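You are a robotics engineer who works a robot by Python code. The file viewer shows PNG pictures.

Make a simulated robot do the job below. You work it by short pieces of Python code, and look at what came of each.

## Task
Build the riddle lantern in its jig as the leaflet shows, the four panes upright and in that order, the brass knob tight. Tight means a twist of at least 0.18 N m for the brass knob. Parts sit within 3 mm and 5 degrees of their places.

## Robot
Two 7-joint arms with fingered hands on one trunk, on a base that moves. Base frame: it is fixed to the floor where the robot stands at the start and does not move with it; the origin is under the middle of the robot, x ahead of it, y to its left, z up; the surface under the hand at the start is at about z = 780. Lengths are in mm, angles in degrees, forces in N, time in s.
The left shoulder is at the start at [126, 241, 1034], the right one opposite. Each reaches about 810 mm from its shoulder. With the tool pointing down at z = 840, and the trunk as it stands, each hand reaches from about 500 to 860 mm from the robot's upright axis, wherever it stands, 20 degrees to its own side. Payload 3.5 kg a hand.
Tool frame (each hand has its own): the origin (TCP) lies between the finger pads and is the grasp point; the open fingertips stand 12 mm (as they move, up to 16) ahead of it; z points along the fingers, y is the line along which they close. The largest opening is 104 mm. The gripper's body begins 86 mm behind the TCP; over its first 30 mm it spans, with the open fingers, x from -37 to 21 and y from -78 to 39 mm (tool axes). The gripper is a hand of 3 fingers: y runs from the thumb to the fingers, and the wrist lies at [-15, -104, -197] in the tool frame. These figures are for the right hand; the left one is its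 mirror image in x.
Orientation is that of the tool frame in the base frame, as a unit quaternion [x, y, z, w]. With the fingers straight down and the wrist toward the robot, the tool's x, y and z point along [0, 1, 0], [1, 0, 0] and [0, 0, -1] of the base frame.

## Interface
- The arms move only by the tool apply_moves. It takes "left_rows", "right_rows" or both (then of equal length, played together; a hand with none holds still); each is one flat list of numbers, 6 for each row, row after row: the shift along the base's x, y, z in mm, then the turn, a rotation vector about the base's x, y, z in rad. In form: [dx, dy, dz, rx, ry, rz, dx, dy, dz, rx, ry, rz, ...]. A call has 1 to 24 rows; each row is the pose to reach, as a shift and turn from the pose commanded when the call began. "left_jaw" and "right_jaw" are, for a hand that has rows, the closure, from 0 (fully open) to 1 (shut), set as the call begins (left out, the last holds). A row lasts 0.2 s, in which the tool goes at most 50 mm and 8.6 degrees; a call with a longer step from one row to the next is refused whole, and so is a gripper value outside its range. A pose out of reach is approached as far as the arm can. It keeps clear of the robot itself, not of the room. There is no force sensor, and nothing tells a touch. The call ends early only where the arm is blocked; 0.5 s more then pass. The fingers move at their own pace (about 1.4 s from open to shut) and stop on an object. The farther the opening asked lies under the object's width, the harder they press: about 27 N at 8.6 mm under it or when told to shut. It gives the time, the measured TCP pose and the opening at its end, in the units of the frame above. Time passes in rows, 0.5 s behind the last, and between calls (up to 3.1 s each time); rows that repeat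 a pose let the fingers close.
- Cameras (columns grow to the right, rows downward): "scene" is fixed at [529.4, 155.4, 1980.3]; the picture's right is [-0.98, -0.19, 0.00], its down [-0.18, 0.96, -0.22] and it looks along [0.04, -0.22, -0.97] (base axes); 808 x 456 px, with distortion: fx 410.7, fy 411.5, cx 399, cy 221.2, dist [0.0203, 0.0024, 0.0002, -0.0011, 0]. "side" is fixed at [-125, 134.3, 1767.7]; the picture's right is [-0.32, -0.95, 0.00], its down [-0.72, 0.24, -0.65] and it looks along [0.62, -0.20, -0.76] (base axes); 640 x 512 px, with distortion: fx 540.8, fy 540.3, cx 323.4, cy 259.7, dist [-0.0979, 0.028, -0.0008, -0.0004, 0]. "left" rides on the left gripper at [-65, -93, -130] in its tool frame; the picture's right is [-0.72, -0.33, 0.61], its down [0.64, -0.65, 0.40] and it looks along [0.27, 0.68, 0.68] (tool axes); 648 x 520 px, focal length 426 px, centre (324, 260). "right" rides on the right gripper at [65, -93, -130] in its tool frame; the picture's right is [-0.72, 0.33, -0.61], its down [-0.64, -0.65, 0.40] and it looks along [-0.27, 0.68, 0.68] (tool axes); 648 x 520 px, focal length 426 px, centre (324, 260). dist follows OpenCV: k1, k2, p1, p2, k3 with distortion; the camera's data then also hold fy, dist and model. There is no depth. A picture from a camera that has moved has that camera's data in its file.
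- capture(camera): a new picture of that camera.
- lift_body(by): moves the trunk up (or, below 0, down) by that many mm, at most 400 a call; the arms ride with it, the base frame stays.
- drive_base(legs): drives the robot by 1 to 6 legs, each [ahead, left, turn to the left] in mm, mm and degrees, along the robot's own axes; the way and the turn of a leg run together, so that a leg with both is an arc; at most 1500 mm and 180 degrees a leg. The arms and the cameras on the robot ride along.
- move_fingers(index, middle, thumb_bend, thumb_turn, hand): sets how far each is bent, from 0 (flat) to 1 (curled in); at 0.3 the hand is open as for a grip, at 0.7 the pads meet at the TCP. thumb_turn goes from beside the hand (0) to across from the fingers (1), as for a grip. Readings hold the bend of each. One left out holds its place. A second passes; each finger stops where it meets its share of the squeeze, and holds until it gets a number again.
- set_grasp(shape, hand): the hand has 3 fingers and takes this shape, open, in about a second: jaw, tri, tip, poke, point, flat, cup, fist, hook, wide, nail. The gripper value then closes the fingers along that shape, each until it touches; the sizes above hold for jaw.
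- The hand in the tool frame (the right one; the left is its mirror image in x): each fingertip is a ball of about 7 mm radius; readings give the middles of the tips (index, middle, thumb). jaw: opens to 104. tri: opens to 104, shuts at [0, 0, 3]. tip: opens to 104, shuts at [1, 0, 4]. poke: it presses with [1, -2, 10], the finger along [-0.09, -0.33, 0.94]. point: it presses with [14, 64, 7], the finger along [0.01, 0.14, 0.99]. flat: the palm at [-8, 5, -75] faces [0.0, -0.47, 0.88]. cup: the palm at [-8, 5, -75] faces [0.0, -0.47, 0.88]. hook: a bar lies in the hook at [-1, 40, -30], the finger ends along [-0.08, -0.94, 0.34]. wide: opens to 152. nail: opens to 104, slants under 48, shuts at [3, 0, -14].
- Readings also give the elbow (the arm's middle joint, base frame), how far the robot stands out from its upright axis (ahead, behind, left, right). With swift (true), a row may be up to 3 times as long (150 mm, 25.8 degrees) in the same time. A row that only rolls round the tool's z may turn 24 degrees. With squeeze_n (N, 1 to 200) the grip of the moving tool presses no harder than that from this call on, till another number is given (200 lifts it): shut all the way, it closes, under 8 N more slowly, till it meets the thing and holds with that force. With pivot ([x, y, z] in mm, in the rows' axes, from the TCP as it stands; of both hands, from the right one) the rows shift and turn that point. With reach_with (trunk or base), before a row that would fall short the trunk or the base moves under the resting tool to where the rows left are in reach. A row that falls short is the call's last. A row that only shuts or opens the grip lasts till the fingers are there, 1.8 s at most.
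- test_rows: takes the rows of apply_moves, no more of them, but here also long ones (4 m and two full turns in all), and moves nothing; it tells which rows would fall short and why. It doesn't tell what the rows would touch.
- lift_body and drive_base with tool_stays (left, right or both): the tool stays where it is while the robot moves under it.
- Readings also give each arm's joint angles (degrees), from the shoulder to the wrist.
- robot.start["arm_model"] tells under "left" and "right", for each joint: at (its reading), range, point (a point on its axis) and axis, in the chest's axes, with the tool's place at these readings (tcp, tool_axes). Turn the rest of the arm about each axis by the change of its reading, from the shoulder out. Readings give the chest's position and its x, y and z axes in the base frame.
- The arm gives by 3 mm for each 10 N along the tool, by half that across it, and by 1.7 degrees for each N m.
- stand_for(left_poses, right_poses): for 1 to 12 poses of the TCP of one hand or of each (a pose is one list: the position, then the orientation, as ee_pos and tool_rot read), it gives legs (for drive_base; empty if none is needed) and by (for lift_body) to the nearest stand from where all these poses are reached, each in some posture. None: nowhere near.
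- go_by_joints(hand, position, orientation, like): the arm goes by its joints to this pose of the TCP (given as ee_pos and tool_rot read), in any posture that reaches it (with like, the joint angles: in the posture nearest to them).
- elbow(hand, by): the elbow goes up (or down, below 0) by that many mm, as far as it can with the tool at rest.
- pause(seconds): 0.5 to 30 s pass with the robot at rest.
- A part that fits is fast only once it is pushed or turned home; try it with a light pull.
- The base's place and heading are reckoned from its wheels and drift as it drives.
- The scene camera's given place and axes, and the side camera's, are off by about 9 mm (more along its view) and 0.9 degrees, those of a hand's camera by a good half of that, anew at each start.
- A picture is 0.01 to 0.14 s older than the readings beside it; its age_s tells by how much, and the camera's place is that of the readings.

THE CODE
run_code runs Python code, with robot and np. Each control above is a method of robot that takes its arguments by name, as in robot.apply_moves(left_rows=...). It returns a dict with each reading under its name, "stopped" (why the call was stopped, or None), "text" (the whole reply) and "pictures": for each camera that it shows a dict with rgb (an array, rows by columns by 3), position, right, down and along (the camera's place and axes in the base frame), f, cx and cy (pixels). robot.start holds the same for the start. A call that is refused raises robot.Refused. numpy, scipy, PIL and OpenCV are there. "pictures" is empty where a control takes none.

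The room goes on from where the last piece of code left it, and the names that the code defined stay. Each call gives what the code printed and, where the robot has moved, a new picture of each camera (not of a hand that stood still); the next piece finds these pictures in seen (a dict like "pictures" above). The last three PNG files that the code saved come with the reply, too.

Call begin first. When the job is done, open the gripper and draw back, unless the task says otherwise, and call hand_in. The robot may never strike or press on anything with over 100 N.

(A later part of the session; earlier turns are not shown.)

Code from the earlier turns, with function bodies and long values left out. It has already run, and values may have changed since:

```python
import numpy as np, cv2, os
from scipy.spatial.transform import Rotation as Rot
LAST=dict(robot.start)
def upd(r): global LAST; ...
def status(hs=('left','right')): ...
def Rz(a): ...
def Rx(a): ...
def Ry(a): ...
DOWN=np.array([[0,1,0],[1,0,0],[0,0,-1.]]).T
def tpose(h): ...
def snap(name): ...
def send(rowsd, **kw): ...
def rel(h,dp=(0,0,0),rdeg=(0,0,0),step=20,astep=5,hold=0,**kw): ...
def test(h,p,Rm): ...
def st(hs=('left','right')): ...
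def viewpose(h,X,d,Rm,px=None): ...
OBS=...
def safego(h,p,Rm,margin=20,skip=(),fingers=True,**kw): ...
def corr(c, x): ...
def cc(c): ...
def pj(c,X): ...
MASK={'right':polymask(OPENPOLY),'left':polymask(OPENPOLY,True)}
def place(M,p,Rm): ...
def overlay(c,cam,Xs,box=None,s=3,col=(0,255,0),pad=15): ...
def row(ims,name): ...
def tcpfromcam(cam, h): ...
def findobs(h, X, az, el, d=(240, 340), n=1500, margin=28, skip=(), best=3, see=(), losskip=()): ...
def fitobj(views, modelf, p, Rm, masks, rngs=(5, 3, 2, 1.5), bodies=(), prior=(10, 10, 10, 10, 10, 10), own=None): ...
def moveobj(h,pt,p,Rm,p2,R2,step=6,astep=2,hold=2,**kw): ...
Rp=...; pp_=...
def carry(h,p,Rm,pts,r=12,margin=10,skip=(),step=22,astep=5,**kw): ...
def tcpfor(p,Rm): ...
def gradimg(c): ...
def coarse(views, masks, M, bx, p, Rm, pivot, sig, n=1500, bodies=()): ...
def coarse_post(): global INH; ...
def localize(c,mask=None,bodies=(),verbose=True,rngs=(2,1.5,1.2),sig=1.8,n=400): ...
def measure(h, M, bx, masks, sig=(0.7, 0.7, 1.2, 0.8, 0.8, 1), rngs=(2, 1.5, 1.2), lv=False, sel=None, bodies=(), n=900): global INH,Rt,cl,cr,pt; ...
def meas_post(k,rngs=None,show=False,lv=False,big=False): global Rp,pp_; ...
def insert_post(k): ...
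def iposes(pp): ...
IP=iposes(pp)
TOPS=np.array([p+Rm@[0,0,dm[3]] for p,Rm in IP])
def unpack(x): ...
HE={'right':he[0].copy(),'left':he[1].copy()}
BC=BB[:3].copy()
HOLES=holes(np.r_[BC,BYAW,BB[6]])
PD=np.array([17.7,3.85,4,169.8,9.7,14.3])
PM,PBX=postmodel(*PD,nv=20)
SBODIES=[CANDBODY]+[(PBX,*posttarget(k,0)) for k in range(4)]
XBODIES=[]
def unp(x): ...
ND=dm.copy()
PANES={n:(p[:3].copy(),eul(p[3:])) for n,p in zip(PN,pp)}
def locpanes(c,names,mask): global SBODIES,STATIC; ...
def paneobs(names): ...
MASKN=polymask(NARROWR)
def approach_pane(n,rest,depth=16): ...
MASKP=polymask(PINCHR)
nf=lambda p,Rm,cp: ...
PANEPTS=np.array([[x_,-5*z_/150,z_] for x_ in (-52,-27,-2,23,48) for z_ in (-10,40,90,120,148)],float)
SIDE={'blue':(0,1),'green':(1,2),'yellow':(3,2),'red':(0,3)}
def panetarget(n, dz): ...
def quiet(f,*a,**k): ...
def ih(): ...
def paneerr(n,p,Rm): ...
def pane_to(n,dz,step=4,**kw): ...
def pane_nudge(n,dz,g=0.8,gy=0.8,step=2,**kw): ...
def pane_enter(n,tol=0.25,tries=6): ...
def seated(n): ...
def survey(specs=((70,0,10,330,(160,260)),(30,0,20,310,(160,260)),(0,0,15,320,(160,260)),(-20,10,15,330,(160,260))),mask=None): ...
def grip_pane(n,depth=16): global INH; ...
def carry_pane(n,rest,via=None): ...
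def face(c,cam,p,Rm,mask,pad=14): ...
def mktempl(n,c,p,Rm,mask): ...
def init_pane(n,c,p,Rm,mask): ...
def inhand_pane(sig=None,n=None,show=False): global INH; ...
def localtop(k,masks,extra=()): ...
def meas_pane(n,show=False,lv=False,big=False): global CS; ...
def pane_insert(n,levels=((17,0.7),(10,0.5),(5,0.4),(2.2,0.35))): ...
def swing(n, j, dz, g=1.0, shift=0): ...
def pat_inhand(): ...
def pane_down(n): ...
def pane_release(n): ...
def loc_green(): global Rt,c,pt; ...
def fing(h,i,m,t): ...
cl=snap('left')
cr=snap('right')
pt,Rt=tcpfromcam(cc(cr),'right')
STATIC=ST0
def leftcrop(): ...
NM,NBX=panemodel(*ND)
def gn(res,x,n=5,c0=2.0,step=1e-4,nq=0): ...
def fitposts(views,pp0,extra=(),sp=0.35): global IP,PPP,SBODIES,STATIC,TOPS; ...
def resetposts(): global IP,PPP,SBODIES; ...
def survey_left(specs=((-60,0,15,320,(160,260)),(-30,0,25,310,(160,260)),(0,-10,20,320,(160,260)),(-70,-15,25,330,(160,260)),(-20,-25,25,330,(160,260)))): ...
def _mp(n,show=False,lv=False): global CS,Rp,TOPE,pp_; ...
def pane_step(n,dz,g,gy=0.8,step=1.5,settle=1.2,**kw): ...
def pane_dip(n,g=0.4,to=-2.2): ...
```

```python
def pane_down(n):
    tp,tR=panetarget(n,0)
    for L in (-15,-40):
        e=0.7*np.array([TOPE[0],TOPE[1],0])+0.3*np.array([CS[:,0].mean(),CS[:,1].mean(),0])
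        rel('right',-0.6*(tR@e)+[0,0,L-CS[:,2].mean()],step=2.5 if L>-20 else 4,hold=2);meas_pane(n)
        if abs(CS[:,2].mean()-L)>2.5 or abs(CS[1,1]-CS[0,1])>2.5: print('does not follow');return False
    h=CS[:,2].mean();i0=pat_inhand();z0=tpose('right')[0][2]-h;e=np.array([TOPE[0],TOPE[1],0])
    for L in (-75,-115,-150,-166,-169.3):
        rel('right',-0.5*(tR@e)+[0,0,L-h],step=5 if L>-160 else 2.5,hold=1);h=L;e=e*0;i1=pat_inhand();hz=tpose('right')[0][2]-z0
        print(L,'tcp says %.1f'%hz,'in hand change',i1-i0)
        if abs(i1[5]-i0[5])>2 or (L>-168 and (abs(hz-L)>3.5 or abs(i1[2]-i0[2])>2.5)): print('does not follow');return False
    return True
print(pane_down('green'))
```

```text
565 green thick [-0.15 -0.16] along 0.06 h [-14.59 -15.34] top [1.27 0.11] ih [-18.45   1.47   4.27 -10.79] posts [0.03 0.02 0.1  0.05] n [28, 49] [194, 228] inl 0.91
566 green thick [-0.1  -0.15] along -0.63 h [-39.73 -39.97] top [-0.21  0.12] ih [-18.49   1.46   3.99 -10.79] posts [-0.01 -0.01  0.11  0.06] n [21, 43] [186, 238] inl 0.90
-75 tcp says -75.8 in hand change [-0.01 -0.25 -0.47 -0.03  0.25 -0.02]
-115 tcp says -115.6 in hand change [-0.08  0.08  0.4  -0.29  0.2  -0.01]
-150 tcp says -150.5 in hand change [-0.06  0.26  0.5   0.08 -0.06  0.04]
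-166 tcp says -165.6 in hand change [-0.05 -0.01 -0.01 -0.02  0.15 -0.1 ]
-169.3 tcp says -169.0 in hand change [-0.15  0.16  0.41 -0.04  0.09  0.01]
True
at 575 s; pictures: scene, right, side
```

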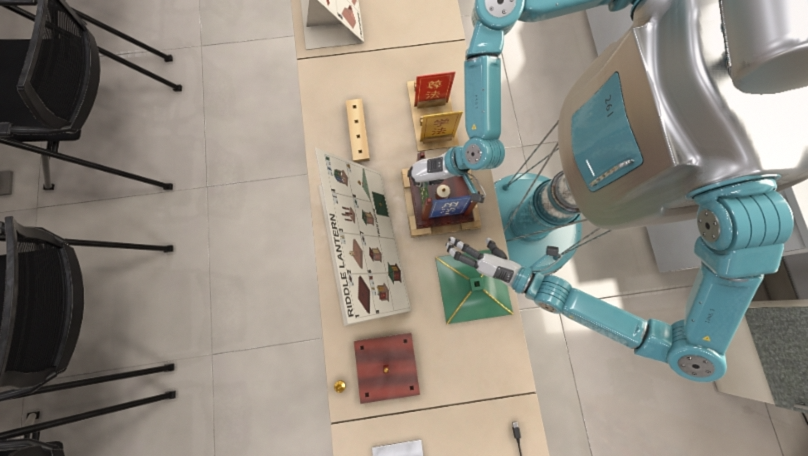

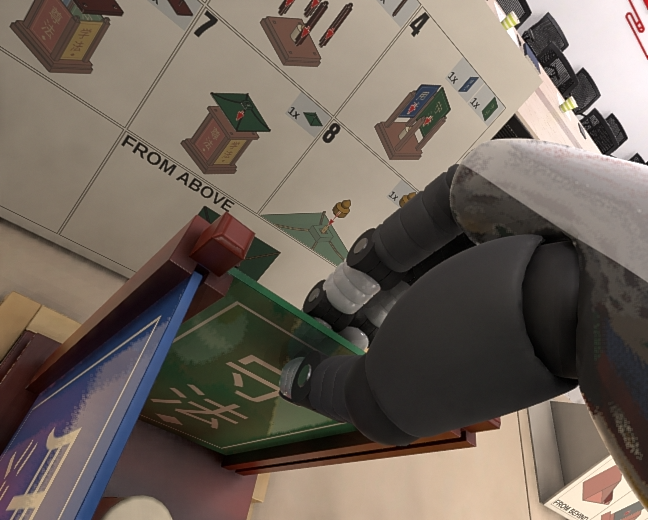

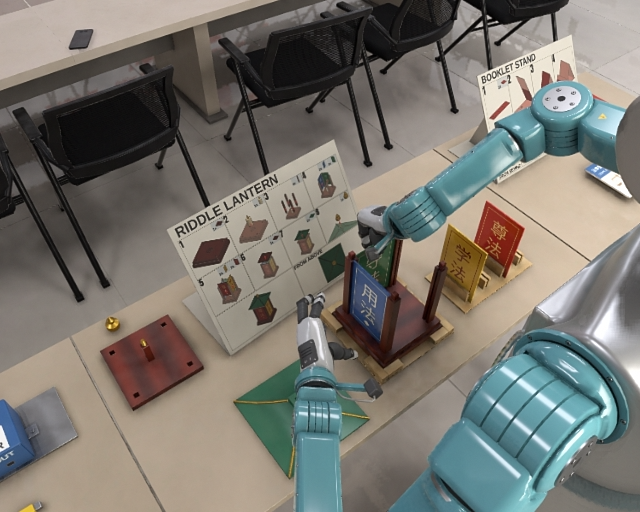

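```python
def pane_release(n):
    fing('right',0.6,0.6,0.6);rel('right',(0,0,15),step=6);rel('right',(0,0,75),step=15,hold=1);seated(n)
def survey(specs=((60,10,20,300,(160,260)),(30,0,22,300,(160,260)),(-10,10,20,305,(160,260)))):
    V=[]
    for yaw,rx,ry,d,px_ in specs:
        Rm=Rz(yaw)@Rx(rx)@Ry(ry)@DOWN; p=viewpose('right',BC+[0,0,150],d,Rm,px_)
        if quiet(safego,'right',p,Rm,hold=3): c=snap('right');c['mask']=MASKN;V.append(c);localize(c,MASKN,verbose=False)
    print(len(V),'views');fitposts(V,PPP*[1,1,1,1,0.7])
    row([cv2.resize(c['rgb'][60:460,:340],None,fx=1.5,fy=1.5,interpolation=cv2.INTER_CUBIC) for c in V],'a.png');return V
pane_release('green');p,Rm=tpose('right');safego('right',[p[0],p[1]-40,1115],Rm,fingers=False)
V=survey(((-10,10,20,305,(160,260)),(30,0,22,300,(160,260)),(60,10,20,300,(160,260))))
```

```text
(0.6, 0.6, 0.6) gap 26.8 [[5.7, 20.0, 3.6], [-12.4, 20.2, 4.5], [-0.4, -21.6, 4.6]] [0.6, 0.6, 0.59, 1.0]
3 views
[[ 0.09  0.02  0.05  0.02 -0.06]
 [ 0.37 -0.12  0.04 -0.05 -2.64]
 [ 0.65 -0.48 -0.   -0.02  0.08]
 [ 0.13 -0.04  0.08  0.01 -1.67]]
inl 0.92
cam dev [0.03 0.56 0.14]
at 585 s; pictures: scene, right, side, a.png
```

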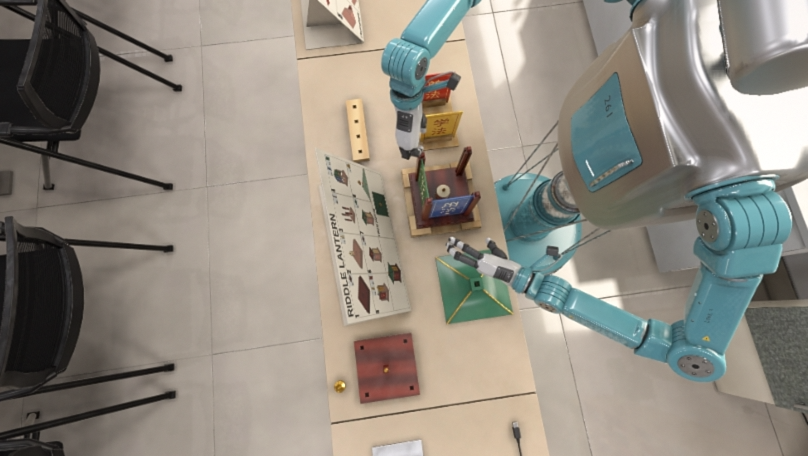

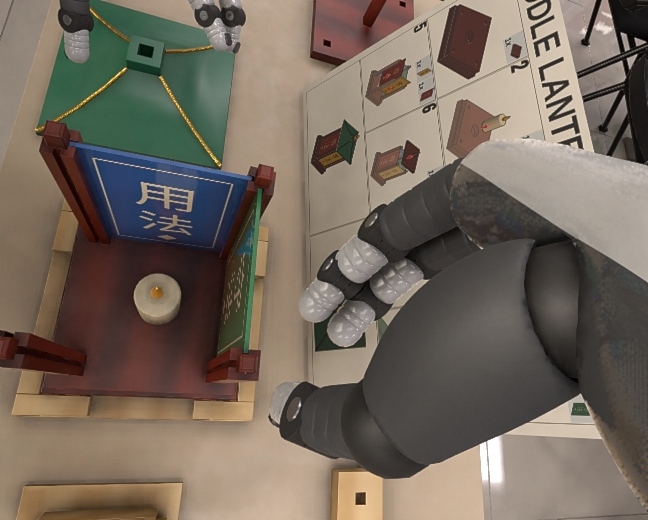

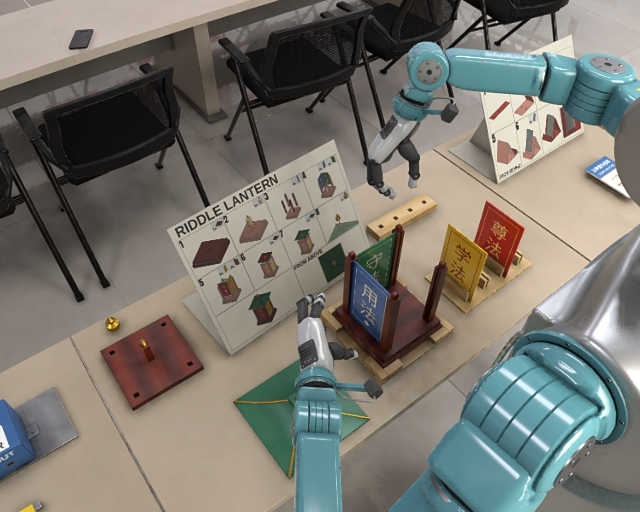

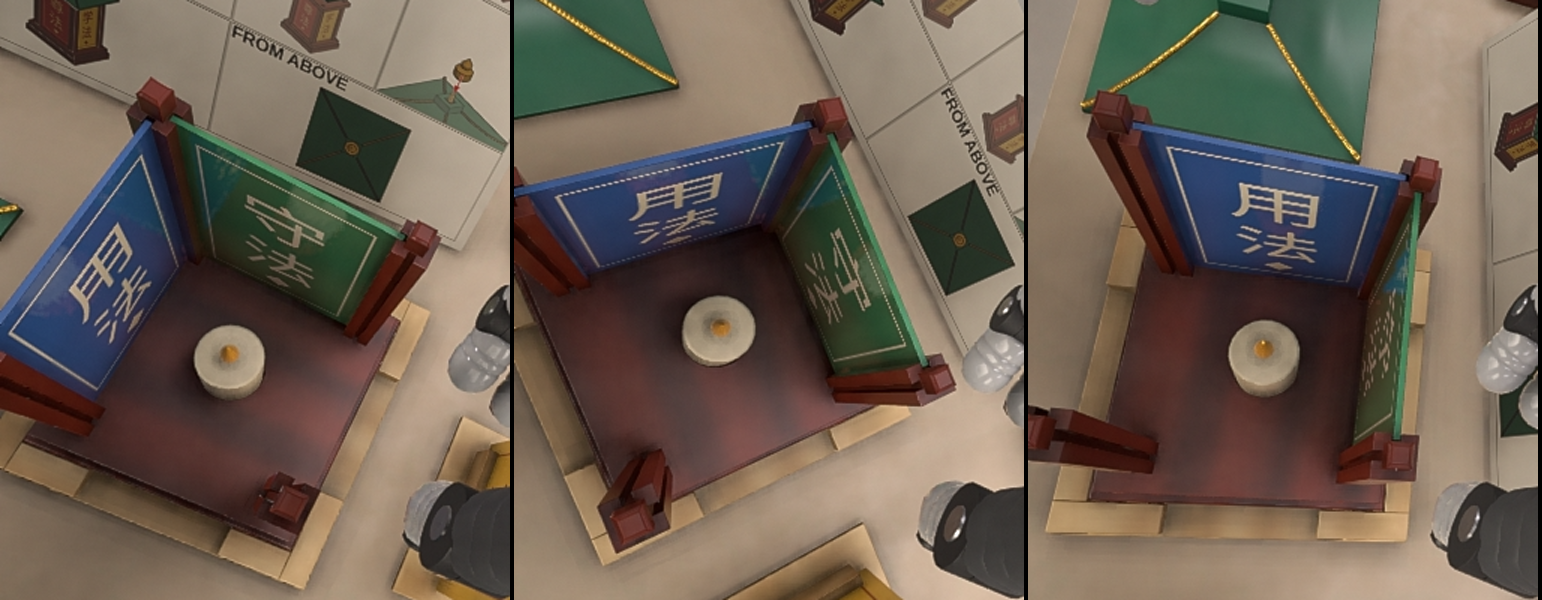

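```python
safego('right',[400,-530,1110],Rz(80)@DOWN,fingers=False)
if approach_pane('yellow',['yellow','red'],depth=18):
    fing('right',0.66,0.66,0.66);fing('right',0.712,0.712,0.712);upd(robot.pause(seconds=1));print(LAST['right_fingertips'],LAST['right_finger_gap'])
    rel('right',(0,0,12),step=3,hold=3);c1=snap('right');upd(robot.pause(seconds=3));c2=snap('right')
    row([c1['rgb'][200:,40:480],c2['rgb'][200:,40:480]],'b.png');print(LAST['right_fingertips'])
```

```text
every row is in reach
right fingertips at the last pose, as now bent (base frame): [[492.0, -379.0, 
 loc right n 47 of 47 inl 41 dev [-0.89 -1.25 -0.32] [ 0.01 -0.02  0.14]
above [-2.59  0.35 45.93]
 loc right n 39 of 40 inl 38 dev [-0.63 -1.06 -0.89] [ 0.03 -0.03  0.18]
at [0.21 0.74 0.63] [0.21 0.16 0.28]
(0.66, 0.66, 0.66) gap 11.3 [[6.4, 12.3, 4.0], [-11.1, 13.0, 3.8], [-0.1, -13.1, 3.5]] [0.66, 0.66, 0.65, 1.0]
(0.712, 0.712, 0.712) gap 0.0 [[6.4, 5.4, 1.8], [-12.3, 4.8, 1.6], [0.7, -6.8, 1.8]] [0.71, 0.71, 0.69, 1.0]
[[6.4, 5.4, 1.8], [-12.3, 4.8, 1.6], [0.7, -6.8, 1.8]] 0.0
[[6.4, 5.4, 1.8], [-12.3, 4.8, 1.6], [0.7, -6.8, 1.8]]
at 598 s; pictures: scene, right, side, a.png, b.png
```

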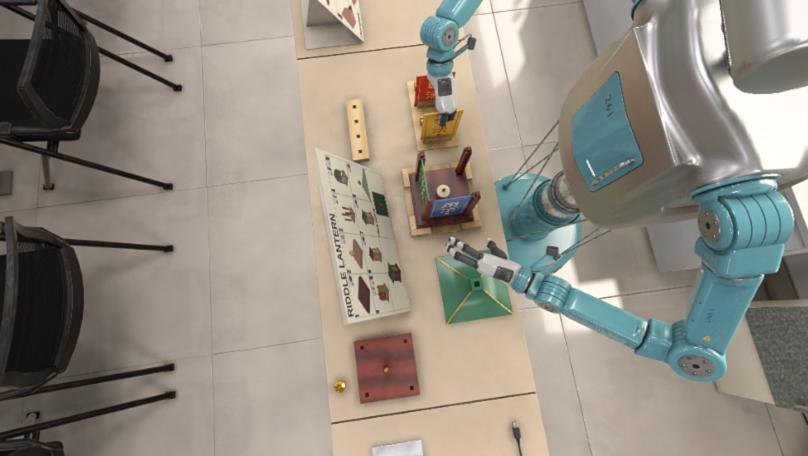

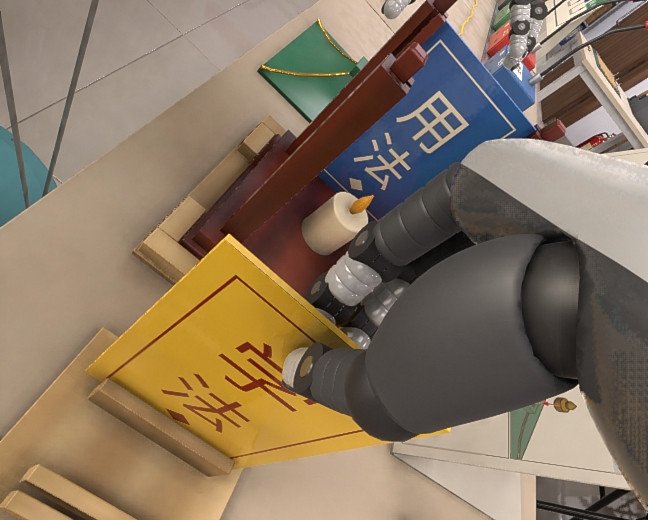

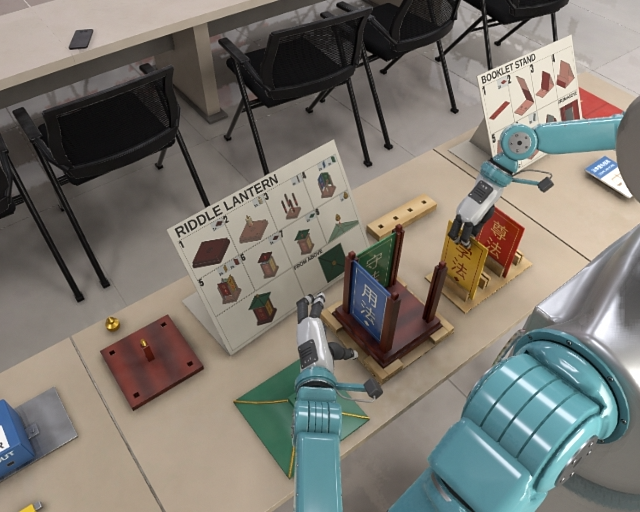

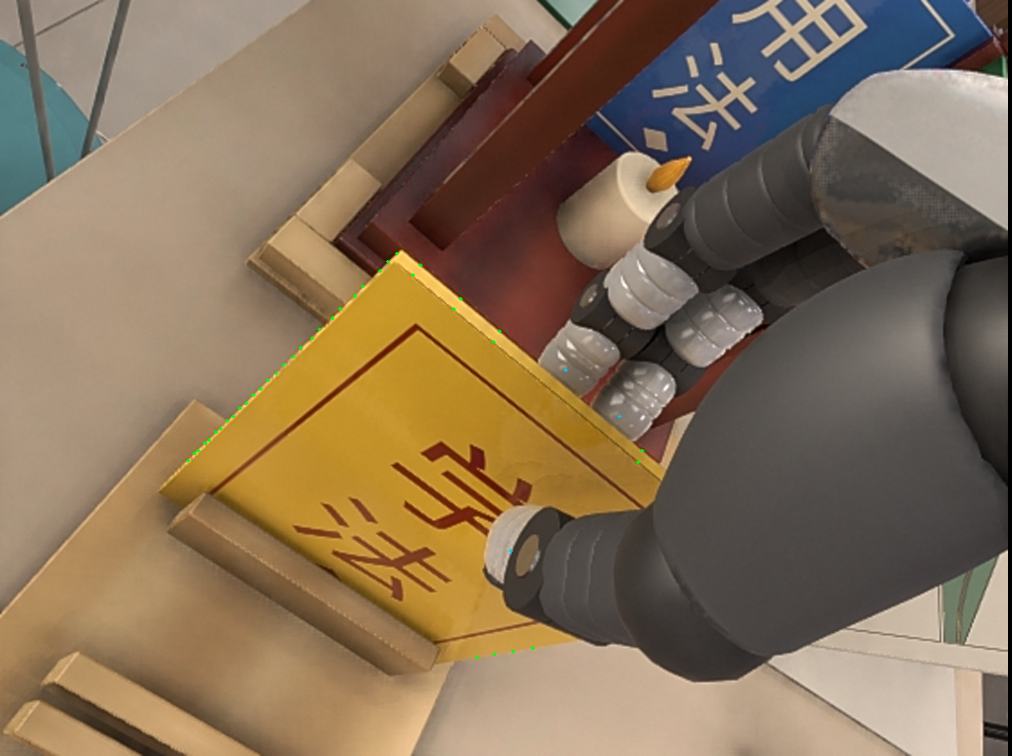

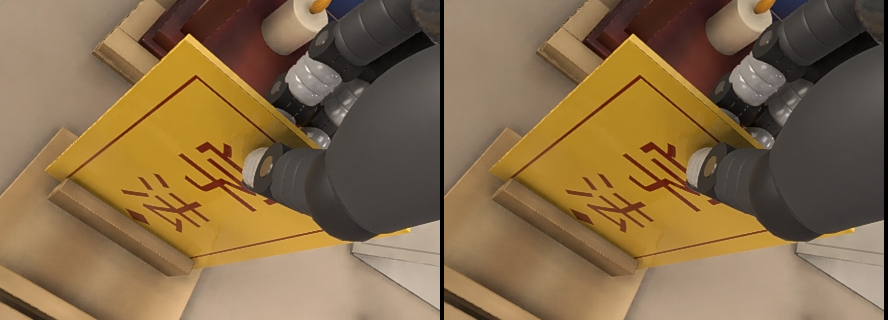

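```python
print(status() if 'status' in globals() else None)
```

```text
left [383.3, -62.7, 961.8] [0.598, 0.669, -0.039, 0.439] gap 100.4 q [-5.9, 48.6, -28.7, 112.2, 29.8, 0.5, 46.6] elb [-69.8, 96.5, 1105.1]
right [506.8, -394.8, 948.4] [-0.168, 0.986, -0.008, 0.001] gap 0.0 q [66.4, 53.0, -84.7, 96.1, 103.9, -53.4, -60.0] elb [412.7, -715.5, 1225.7]
base [46.0, -344.9, 18.9] chest [68.0, -339.1, 1316.4] [0.9443, 0.3242, -0.0563] out [486.0, 240.0, 536.0, 531.0] travel [-411.0, 343.0] t 598.4
None
at 598 s; pictures: none, as the robot has not moved
```

```python
np.set_printoptions(precision=2,suppress=True,linewidth=170)
for k,v in OBS.items(): print(k,np.round(v[0]),np.round(v[1]))
for n in ['OBS_L1','OBS_L2','OBS_L3','OBS_R1']:
    o=globals()[n];print(n,o[0],Rot.from_matrix(o[1]).as_quat())
print(PANES);print(SIDE);print(TOPS);print(HOLES);print([ (p,Rot.from_matrix(R).as_euler('xyz',degrees=True)) for p,R in IP]);print(PD,ND,NBX,PBX);print(PANEPTS.shape)
print(tpose('right'),tpose('left'))
print(len(XBODIES),len(SBODIES),type(STATIC),[ (k) for k in (STATIC if isinstance(STATIC,dict) else [])])
```

```text
table [  190 -1500     0] [800 900 785]
jig [ 275 -450  750] [ 475 -250  823]
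roof [ 225 -180  750] [430  25 830]
top [510  25 750] [690 195 870]
booklet [  550 -1150   750] [ 780 -820 1030]
panerack [ 290 -760  750] [ 420 -503  818]
candle [ 355. -370.  821.] [ 393. -332.  891.]
postrack [ 570 -702  750] [ 622 -497  802]
ip1 [ 424. -299.  821.] [ 442. -281. 1006.]
ip0 [ 304. -301.  821.] [ 322. -283. 1006.]
ip2 [ 425. -419.  821.] [ 443. -401. 1006.]
ip3 [ 306. -420.  821.] [ 324. -402. 1006.]
in_blue [ 318. -295.  819.] [ 428. -288.  989.]
pane_yellow [ 300. -542.  785.] [ 410. -534.  956.]
pane_red [ 301. -662.  785.] [ 411. -654.  956.]
in_green [ 430. -405.  820.] [ 437. -295.  990.]
OBS_L1 [ 312.3  -203.71  865.49] [ 0.67  0.63 -0.27  0.29]
OBS_L2 [ 410.72 -177.55  888.8 ] [ 0.88  0.35 -0.27  0.16]
OBS_L3 [ 342.83 -181.45  959.39] [ 0.7   0.56 -0.11  0.43]
OBS_R1 [ 491.58 -468.29  910.77] [ 0.12  0.99  0.03 -0.08]
{'yellow': (array([ 354.66, -537.78,  955.35]), array([[ 1.  , -0.01, -0.  ],
       [ 0.01,  1.  ,  0.02],
       [ 0.  , -0.02,  1.  ]])), 'blue': (array([ 355.42, -598.04,  955.32]), array([[ 1.  , -0.01, -0.  ],
       [ 0.01,  1.  ,  0.02],
       [ 0.  , -0.02,  1.  ]])), 'red': (array([ 356.13, -658.28,  955.07]), array([[ 1.  , -0.01,  0.  ],
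       [ 0.01,  1.  ,  0.02],
       [-0.  , -0.02,  1.  ]])), 'green': (array([ 356.79, -725.21,  954.53]), array([[ 1.  , -0.01, -0.  ],
       [ 0.01,  1.  , -0.02],
       [ 0.  ,  0.02,  1.  ]]))}
{'blue': (0, 1), 'green': (1, 2), 'yellow': (3, 2), 'red': (0, 3)}
[[ 313.09 -291.64  990.57]
 [ 433.16 -290.51  990.57]
 [ 434.79 -410.72  990.57]
 [ 314.34 -411.77  990.57]]
[[ 312.95 -291.51  820.77]
 [ 432.94 -290.26  820.77]
 [ 434.19 -410.25  820.77]
 [ 314.2  -411.5   820.77]]
[(array([ 313.04, -291.49,  820.77]), array([ -0.02,   0.05, -89.46])), (array([ 433.31, -290.38,  820.77]), array([ -0.04,   0.05, 177.96])), (array([ 434.85, -410.73,  820.77]), array([-0.02,  0.  , 90.68])), (array([ 314.33, -411.54,  820.77]), array([ 0.08,  0.  , -1.07]))]
[ 17.7    3.85   4.   169.8    9.7   14.3 ] [108.65   2.69 168.6 ] [[[ -54.32   -1.34 -168.6 ]
  [  54.32    1.34    0.  ]]] [[[ -8.85  -8.85   0.  ]
  [  4.85   4.85 169.8 ]]

 [[  3.85  -8.85   0.  ]
  [  8.85  -1.93 169.8 ]]

 [[  1.93   1.93   0.  ]
  [  8.85   8.85 169.8 ]]

 [[ -8.85   3.85   0.  ]
  [ -1.93   8.85 169.8 ]]

 [[ -4.85  -4.85 -13.  ]
  [  4.85   4.85 182.8 ]]]
(25, 3)
(array([ 354.4 , -535.83,  948.4 ]), array([[-1.  , -0.01, -0.  ],
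       [-0.01,  1.  , -0.02],
       [ 0.  , -0.02, -1.  ]])) (array([ 343.28, -181.68,  961.8 ]), array([[ 0.34,  0.88,  0.33],
       [ 0.69,  0.  , -0.72],
       [-0.63,  0.47, -0.61]]))
2 7 <class 'dict'> ['base', 'p0', 'p1', 'p2', 'p3']
at 598 s; pictures: none, as the robot has not moved
```

```python
rel('right',(0,0,48),step=6,hold=4);st()
print(LAST['right_fingertips'],LAST['right_finger_gap'])
CURP='yellow';INH=(np.array([-2.5,0,-18.]),DOWN.T@Rz(-90))
c=snap('right');c['fit']=corr(c,HE['right']);pt,Rt=tcpfromcam(cc(c),'right')
p,Rm=coarse([c],[MASKP],NM,NBX,pt+Rt@INH[0],Rt@INH[1],pt,(1,1,1.5,2,1.5,3),n=2500)
p,Rm=fitobj([c],nf,p,Rm,[MASKP],rngs=(3,2,1.5),own=NBX)
INH=(Rt.T@(p-pt),Rt.T@Rm);print(ih())
row([overlay(c,cc(c),[nf(p,Rm,0)[0][fitobj.E[0][2]],nf(p,Rm,0)[0][~fitobj.E[0][2]]],box=(30,150,500,515),s=2)],'b.png')
```

```text
left T [ 343.31 -181.59  961.8 ] rpy [-46.06 -28.24   0.02] gap 100.4 q [-5.9, 48.6, -28.7, 112.2, 29.8, 0.5, 46.6] elb [ -35.37  113.72 1105.1 ]
right T [ 354.25 -535.99  996.9 ] rpy [ 0.15  0.9  90.63] gap 0.0 q [70.5, 55.3, -82.2, 100.6, 104.8, -58.0, -55.3] elb [ 161.37 -812.51 1245.2 ]
[[6.0, 5.5, 4.5], [-10.0, 6.5, 2.4], [0.1, -7.8, 4.0]] 0.0
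 coarse [-0.28 -0.14 -2.91  1.12  1.27  2.22] score 0.99 from 0.47
 fit n [np.int64(62)] inl 52 sd [0.07 0.25 0.44 0.06 0.04 0.11]
[ -2.38  -0.9  -15.89  -1.2    1.09  -2.46   0.95   2.47 152.05]
at 601 s; pictures: scene, right, side, b.png
```

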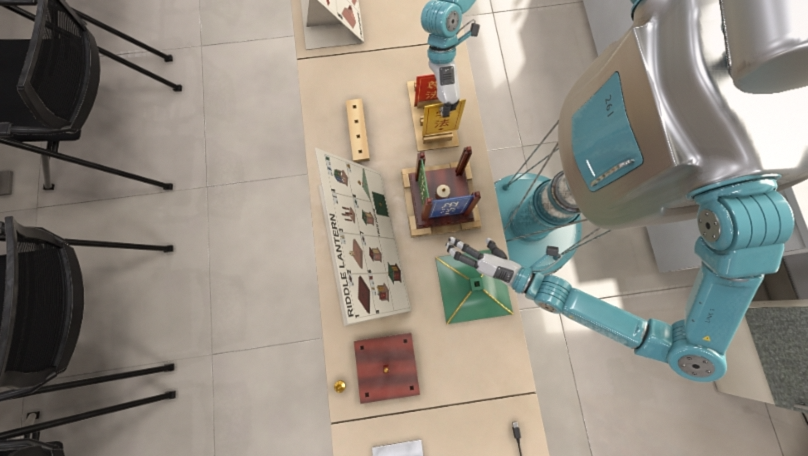

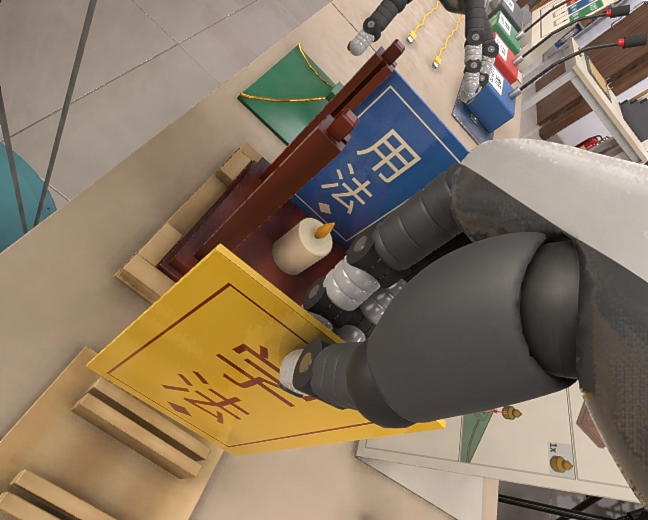

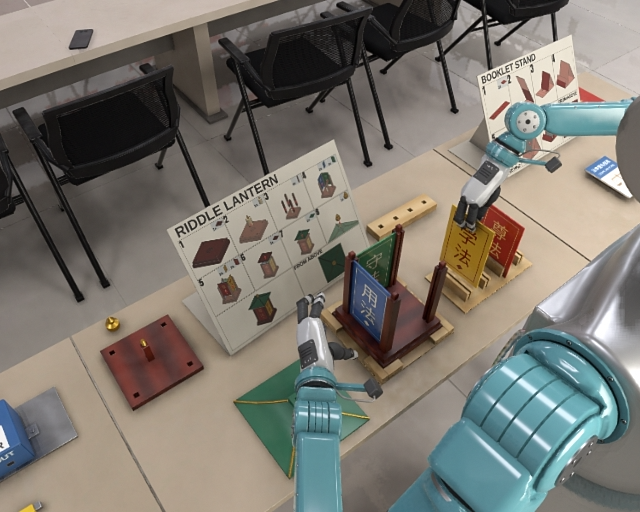

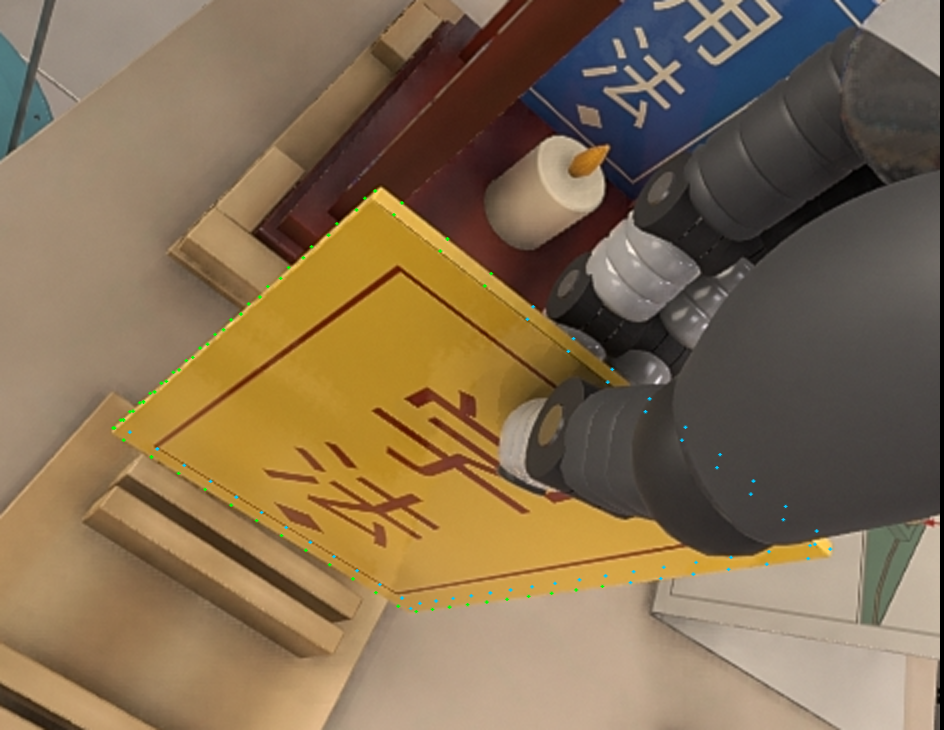

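```python
mktempl('yellow',c,p,Rm,MASKP)
paneobs(['red']);p_,R_=tpose('right')
print(carry('right',[p_[0],p_[1],1195],R_,PANEPTS,r=5,skip=('panerack',)))
inhand_pane()
pT,RT=tcpfor(*panetarget('yellow',42));print(pT,Rot.from_matrix(RT@DOWN.T).as_euler('xyz',degrees=True),test('right',pT,RT)[:200])
pT2,RT2=tcpfor(*panetarget('yellow',-169));print(test('right',pT2,RT2)[:200])
```

```text
True
 pattern 52 of 60 rms 0.08
 fit n [np.int64(62)] inl 48 sd [0.07 0.23 0.39 0.05 0.04 0.11]
[ -2.35  -0.88 -15.95  -1.03   0.95  -2.42   0.56   2.02 152.  ]
[ 372.51 -410.7  1185.17] [-0.99  0.99 88.19] every row is in reach
right fingertips at the last pose, as now bent (base frame): [[477.0, -267.0, 1180.0], [492.0, -262.0, 1181.0], [486.0, -278.0, 1180.0]]
every row is in reach
right fingertips at the last pose, as now bent (base frame): [[477.0, -267.0, 969.0], [492.0, -262.0, 970.0], [486.0, -278.0, 969.0]]
at 603 s; pictures: scene, right, side
```

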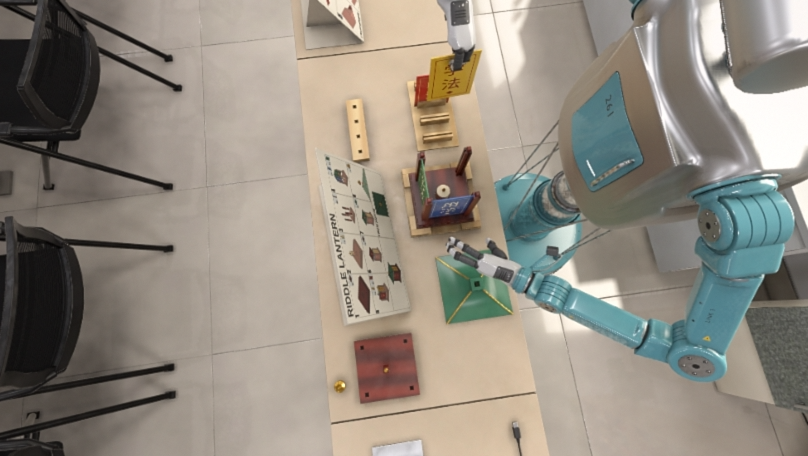

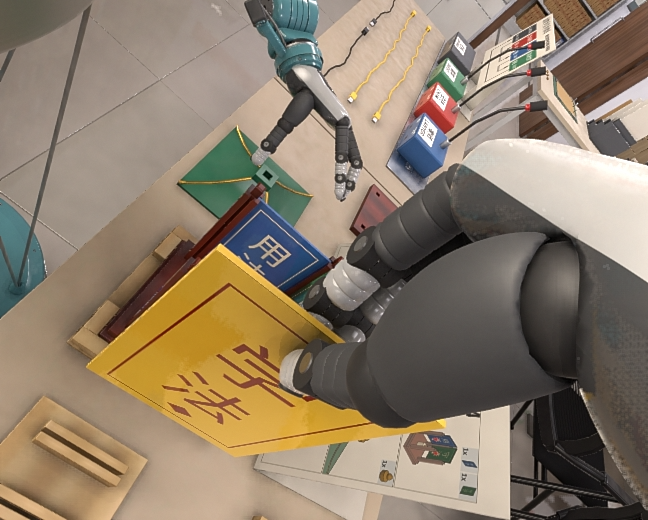

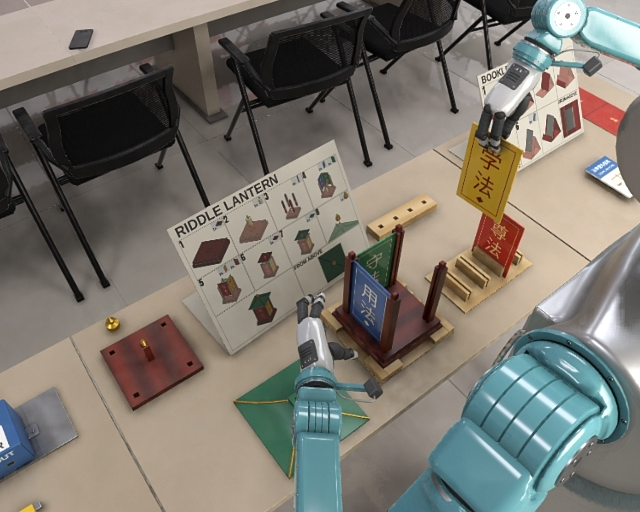

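```python
print(carry('right',pT+[0,0,3],RT,PANEPTS,r=5,hold=2))
X=(TOPS[2]+TOPS[3])/2+[0,0,5]
OBS['tmpR']=((310,-500,960),(440,-340,1400));OBS['tmpL']=((304,-420,821),(443,-281,1006))
see=[TOPS[2]+[0,0,40],TOPS[3]+[0,0,40],TOPS[2]-[0,0,60],TOPS[3]-[0,0,60]]
o=findobs('left',X,(115,170),(10,32),d=(230,360),n=5000,margin=25,best=5,see=see,losskip=('tmpR','tmpL','ip3','ip2'))
```

```text
True
obs [ 293.24 -306.02 1021.42] cam [ 138.29 -333.4  1092.24] cl 26.3 marg 11 rpy [-35.29 -32.64  18.07] (np.float64(16.0), 'tmpL') left hand would fall short: row 5 (row 5: the arm would meet the robot's body; short by 10.0 mm and 
obs [ 324.52 -264.97 1019.97] cam [ 161.46 -219.06 1052.78] cl 26.7 marg 12 rpy [  6.38 -40.32 -43.53] (np.float64(20.2), 'tmpL') every row is in reach left fingertips at the last pose, as now bent (base frame): [[432.0, -171.0, 1
obs [ 289.78 -292.24 1019.84] cam [ 128.56 -245.85 1060.22] cl 26.8 marg 16 rpy [-40.48 -42.78  -4.02] (np.float64(18.3), 'tmpL') every row is in reach left fingertips at the last pose, as now bent (base frame): [[409.0, -179.0, 1
obs [ 284.9  -291.23 1021.64] cam [ 124.76 -255.73 1075.2 ] cl 29.9 marg 13 rpy [-47.81 -36.51   6.23] (np.float64(19.8), 'tmpL') every row is in reach left fingertips at the last pose, as now bent (base frame): [[406.0, -170.0, 1
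obs [ 305.73 -249.28 1022.32] cam [ 144.48 -196.28 1053.34] cl 38.6 marg 20 rpy [-42.96 -45.63  -4.21] (np.float64(38.6), 'tmpL') every row is in reach left fingertips at the last pose, as now bent (base frame): [[409.0, -134.0, 1
757 candidates
at 605 s; pictures: scene, right, side
```

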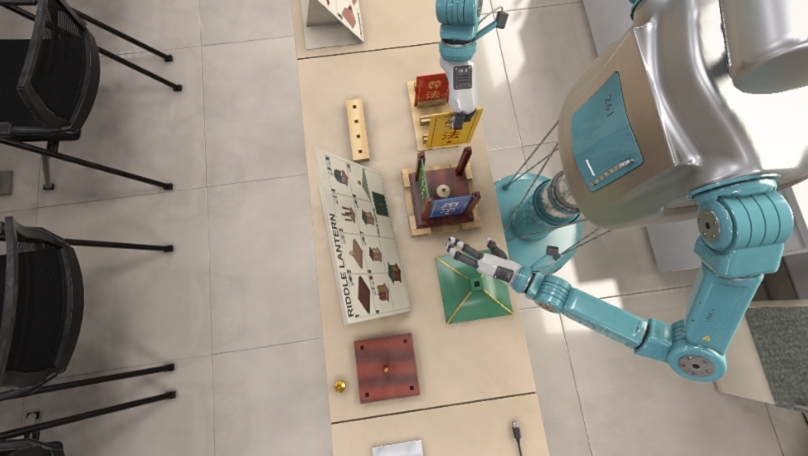

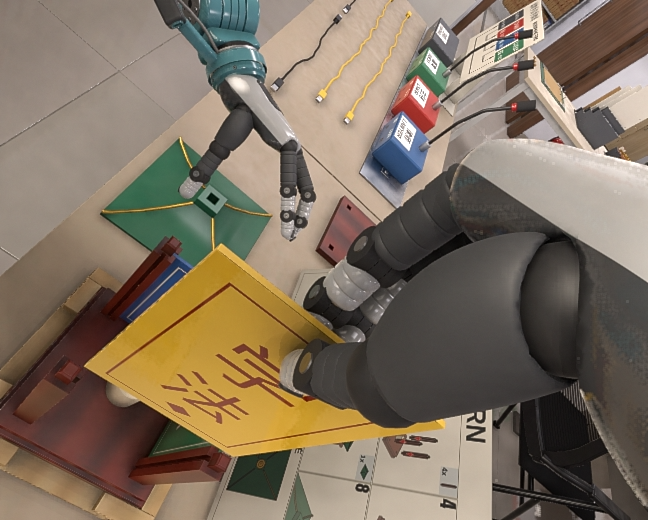

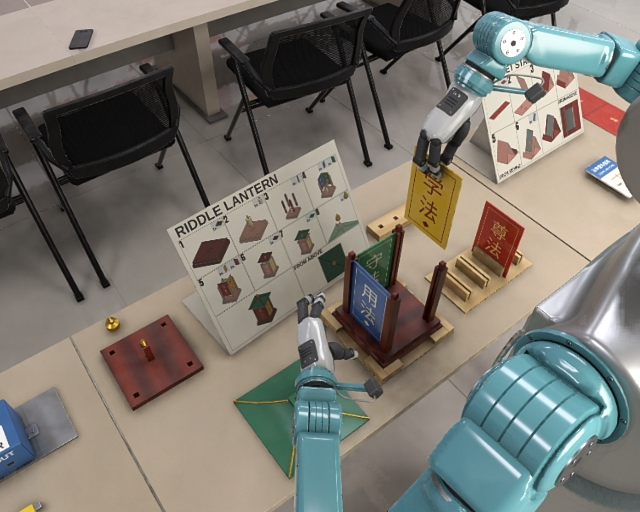

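```python
OBS_L4=o[3]
p_,R_=tpose('left')
print(safego('left',[300,-200,1040],OBS_L4[1],margin=20),safego('left',*OBS_L4,margin=20,hold=3))
OBS.pop('tmpR');OBS.pop('tmpL');st()
meas_pane('yellow',show=True,lv=True)
```

```text
True True
left T [ 284.43 -292.29 1023.1 ] rpy [-47.96 -36.78   6.18] gap 100.4 q [-23.6, 18.4, -22.9, 130.2, 10.2, -12.3, 31.3] elb [-132.65  -19.19 1045.  ]
right T [ 372.07 -409.04 1187.5 ] rpy [-1.    1.08 88.41] gap 0.0 q [93.9, 37.1, -77.3, 100.5, 107.0, -69.6, -25.4] elb [ 233.17 -741.19 1325.3 ]
608 yellow thick [-0.2  -0.31] along -2.53 h [44.4  44.12] top [-2.05 -0.03] ih [-15.77  -0.99   1.14  -2.3 ] posts [ 0.15 -0.08 -0.05 -0.07] n [53, 62] [249, 407] inl 0.90
at 608 s; pictures: scene, left, side, a.png
```

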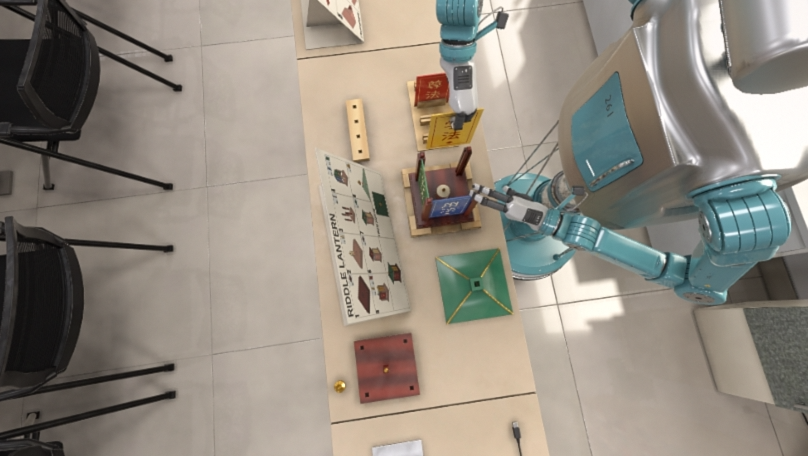

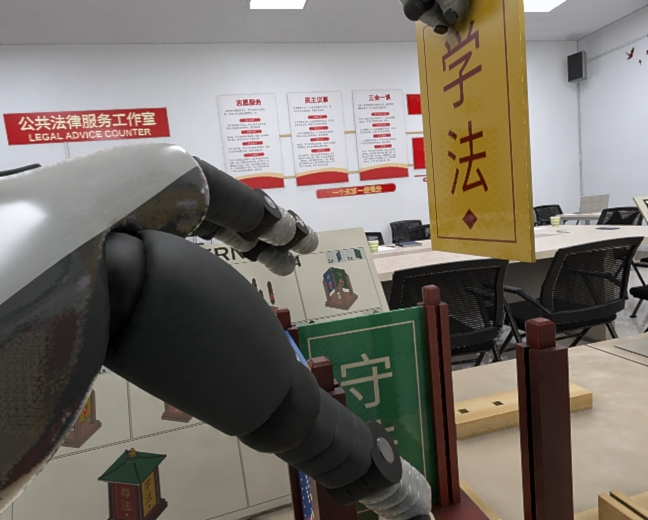

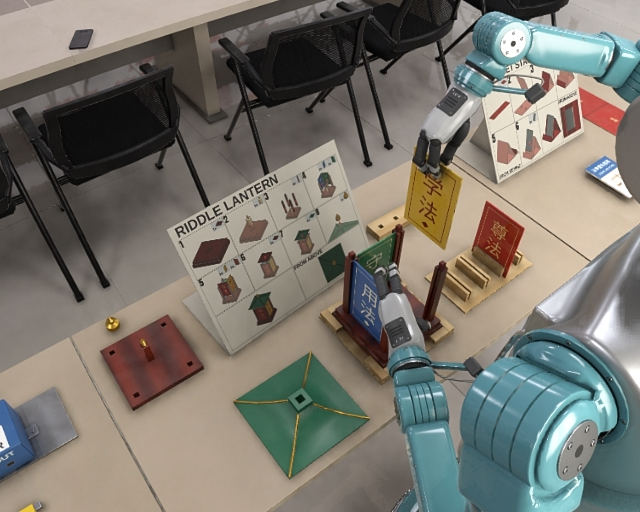

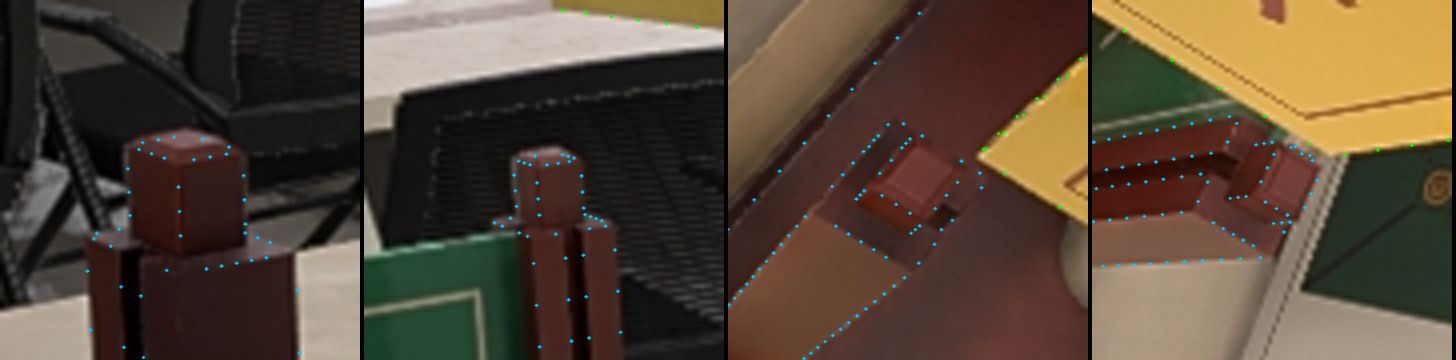

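```python
n='yellow'
pane_to(n,30);pane_to(n,20);pane_step(n,17,0.7,show=True)
```

```text
609 yellow thick [-1.01 -1.15] along -0.16 h [29.52 29.1 ] top [ 0.51 -0.44] ih [-15.74  -0.87   1.21  -2.31] posts [ 0.15 -0.07 -0.11 -0.08] n [59, 62] [240, 367] inl 0.90
610 yellow thick [2.15 1.92] along 1.00 h [19.13 19.9 ] top [-0.18  0.53] ih [-15.82  -1.14   1.1   -2.29] posts [ 0.12 -0.08 -0.07 -0.07] n [63, 62] [246, 390] inl 0.90
612 yellow thick [-0.35 -0.49] along 0.42 h [17.7  18.17] top [-0.28 -1.41] ih [-15.92  -0.99   1.26  -2.33] posts [ 0.12 -0.06 -0.07 -0.08] n [65, 61] [249, 385] inl 0.89
at 612 s; pictures: scene, right, side, a.png
```

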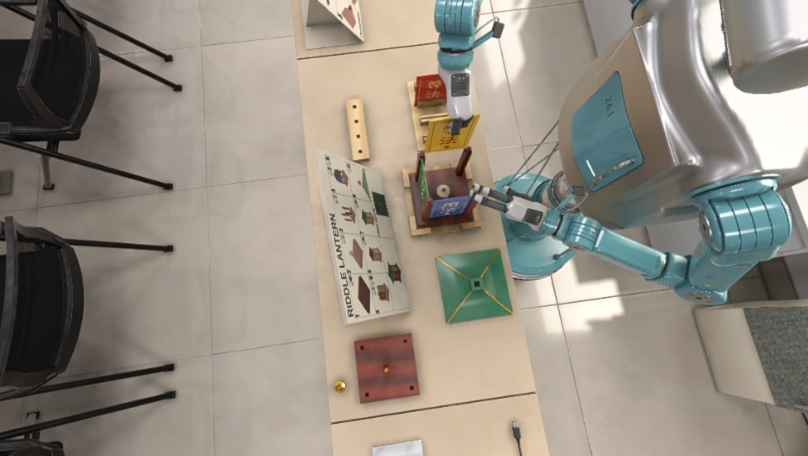

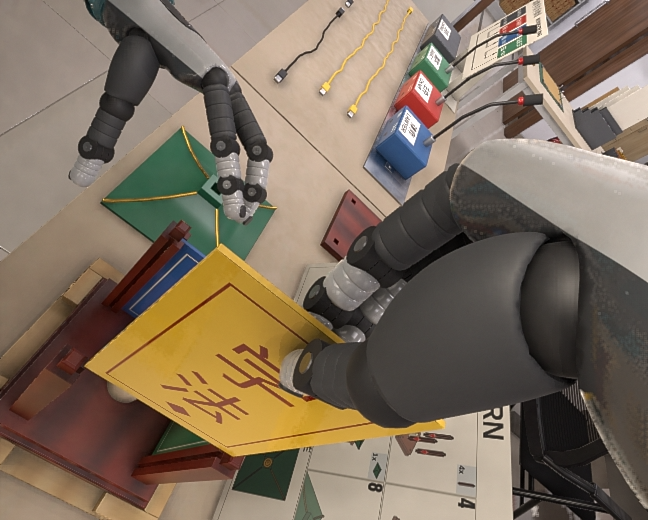

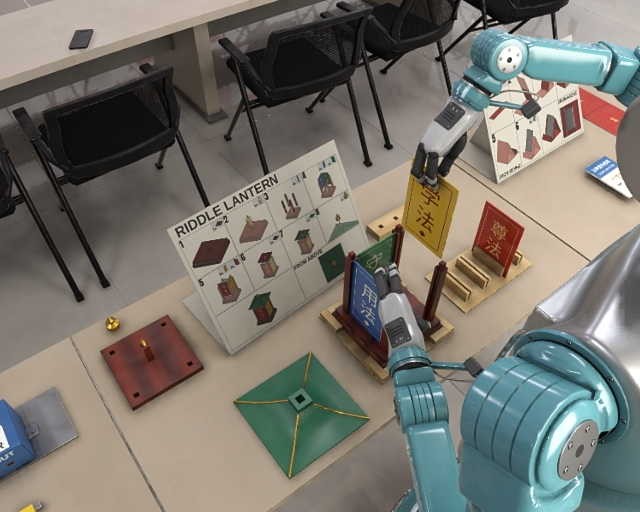

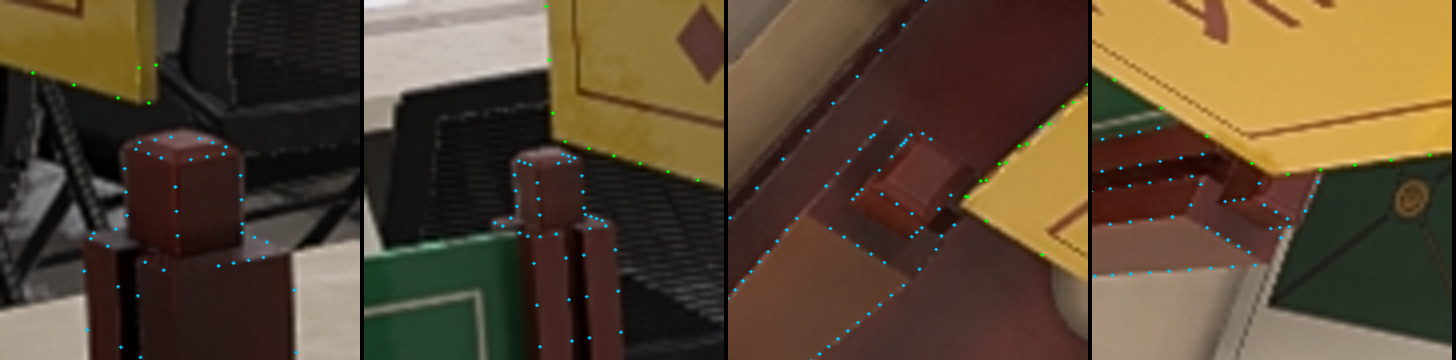

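```python
pane_step(n,10,0.6);pane_step(n,5,0.5);pane_step(n,1.8,0.5,show=True)
```

```text
614 yellow thick [-0.46 -0.55] along 0.04 h [10.21 10.54] top [-0.47 -1.55] ih [-15.97  -1.01   1.34  -2.36] posts [ 0.05 -0.01 -0.05 -0.07] n [65, 62] [240, 381] inl 0.89
616 yellow thick [0.73 0.7 ] along 0.39 h [5.35 5.74] top [-0.2  -0.39] ih [-15.97  -1.05   1.32  -2.38] posts [ 0.09 -0.03 -0.09 -0.07] n [65, 62] [232, 386] inl 0.91
618 yellow thick [-0.02 -0.17] along -0.54 h [1.46 1.89] top [-1.16 -1.05] ih [-15.97  -0.98   1.31  -2.35] posts [ 0.18 -0.1  -0.09 -0.07] n [66, 62] [224, 380] inl 0.91
at 618 s; pictures: scene, right, side, a.png
```

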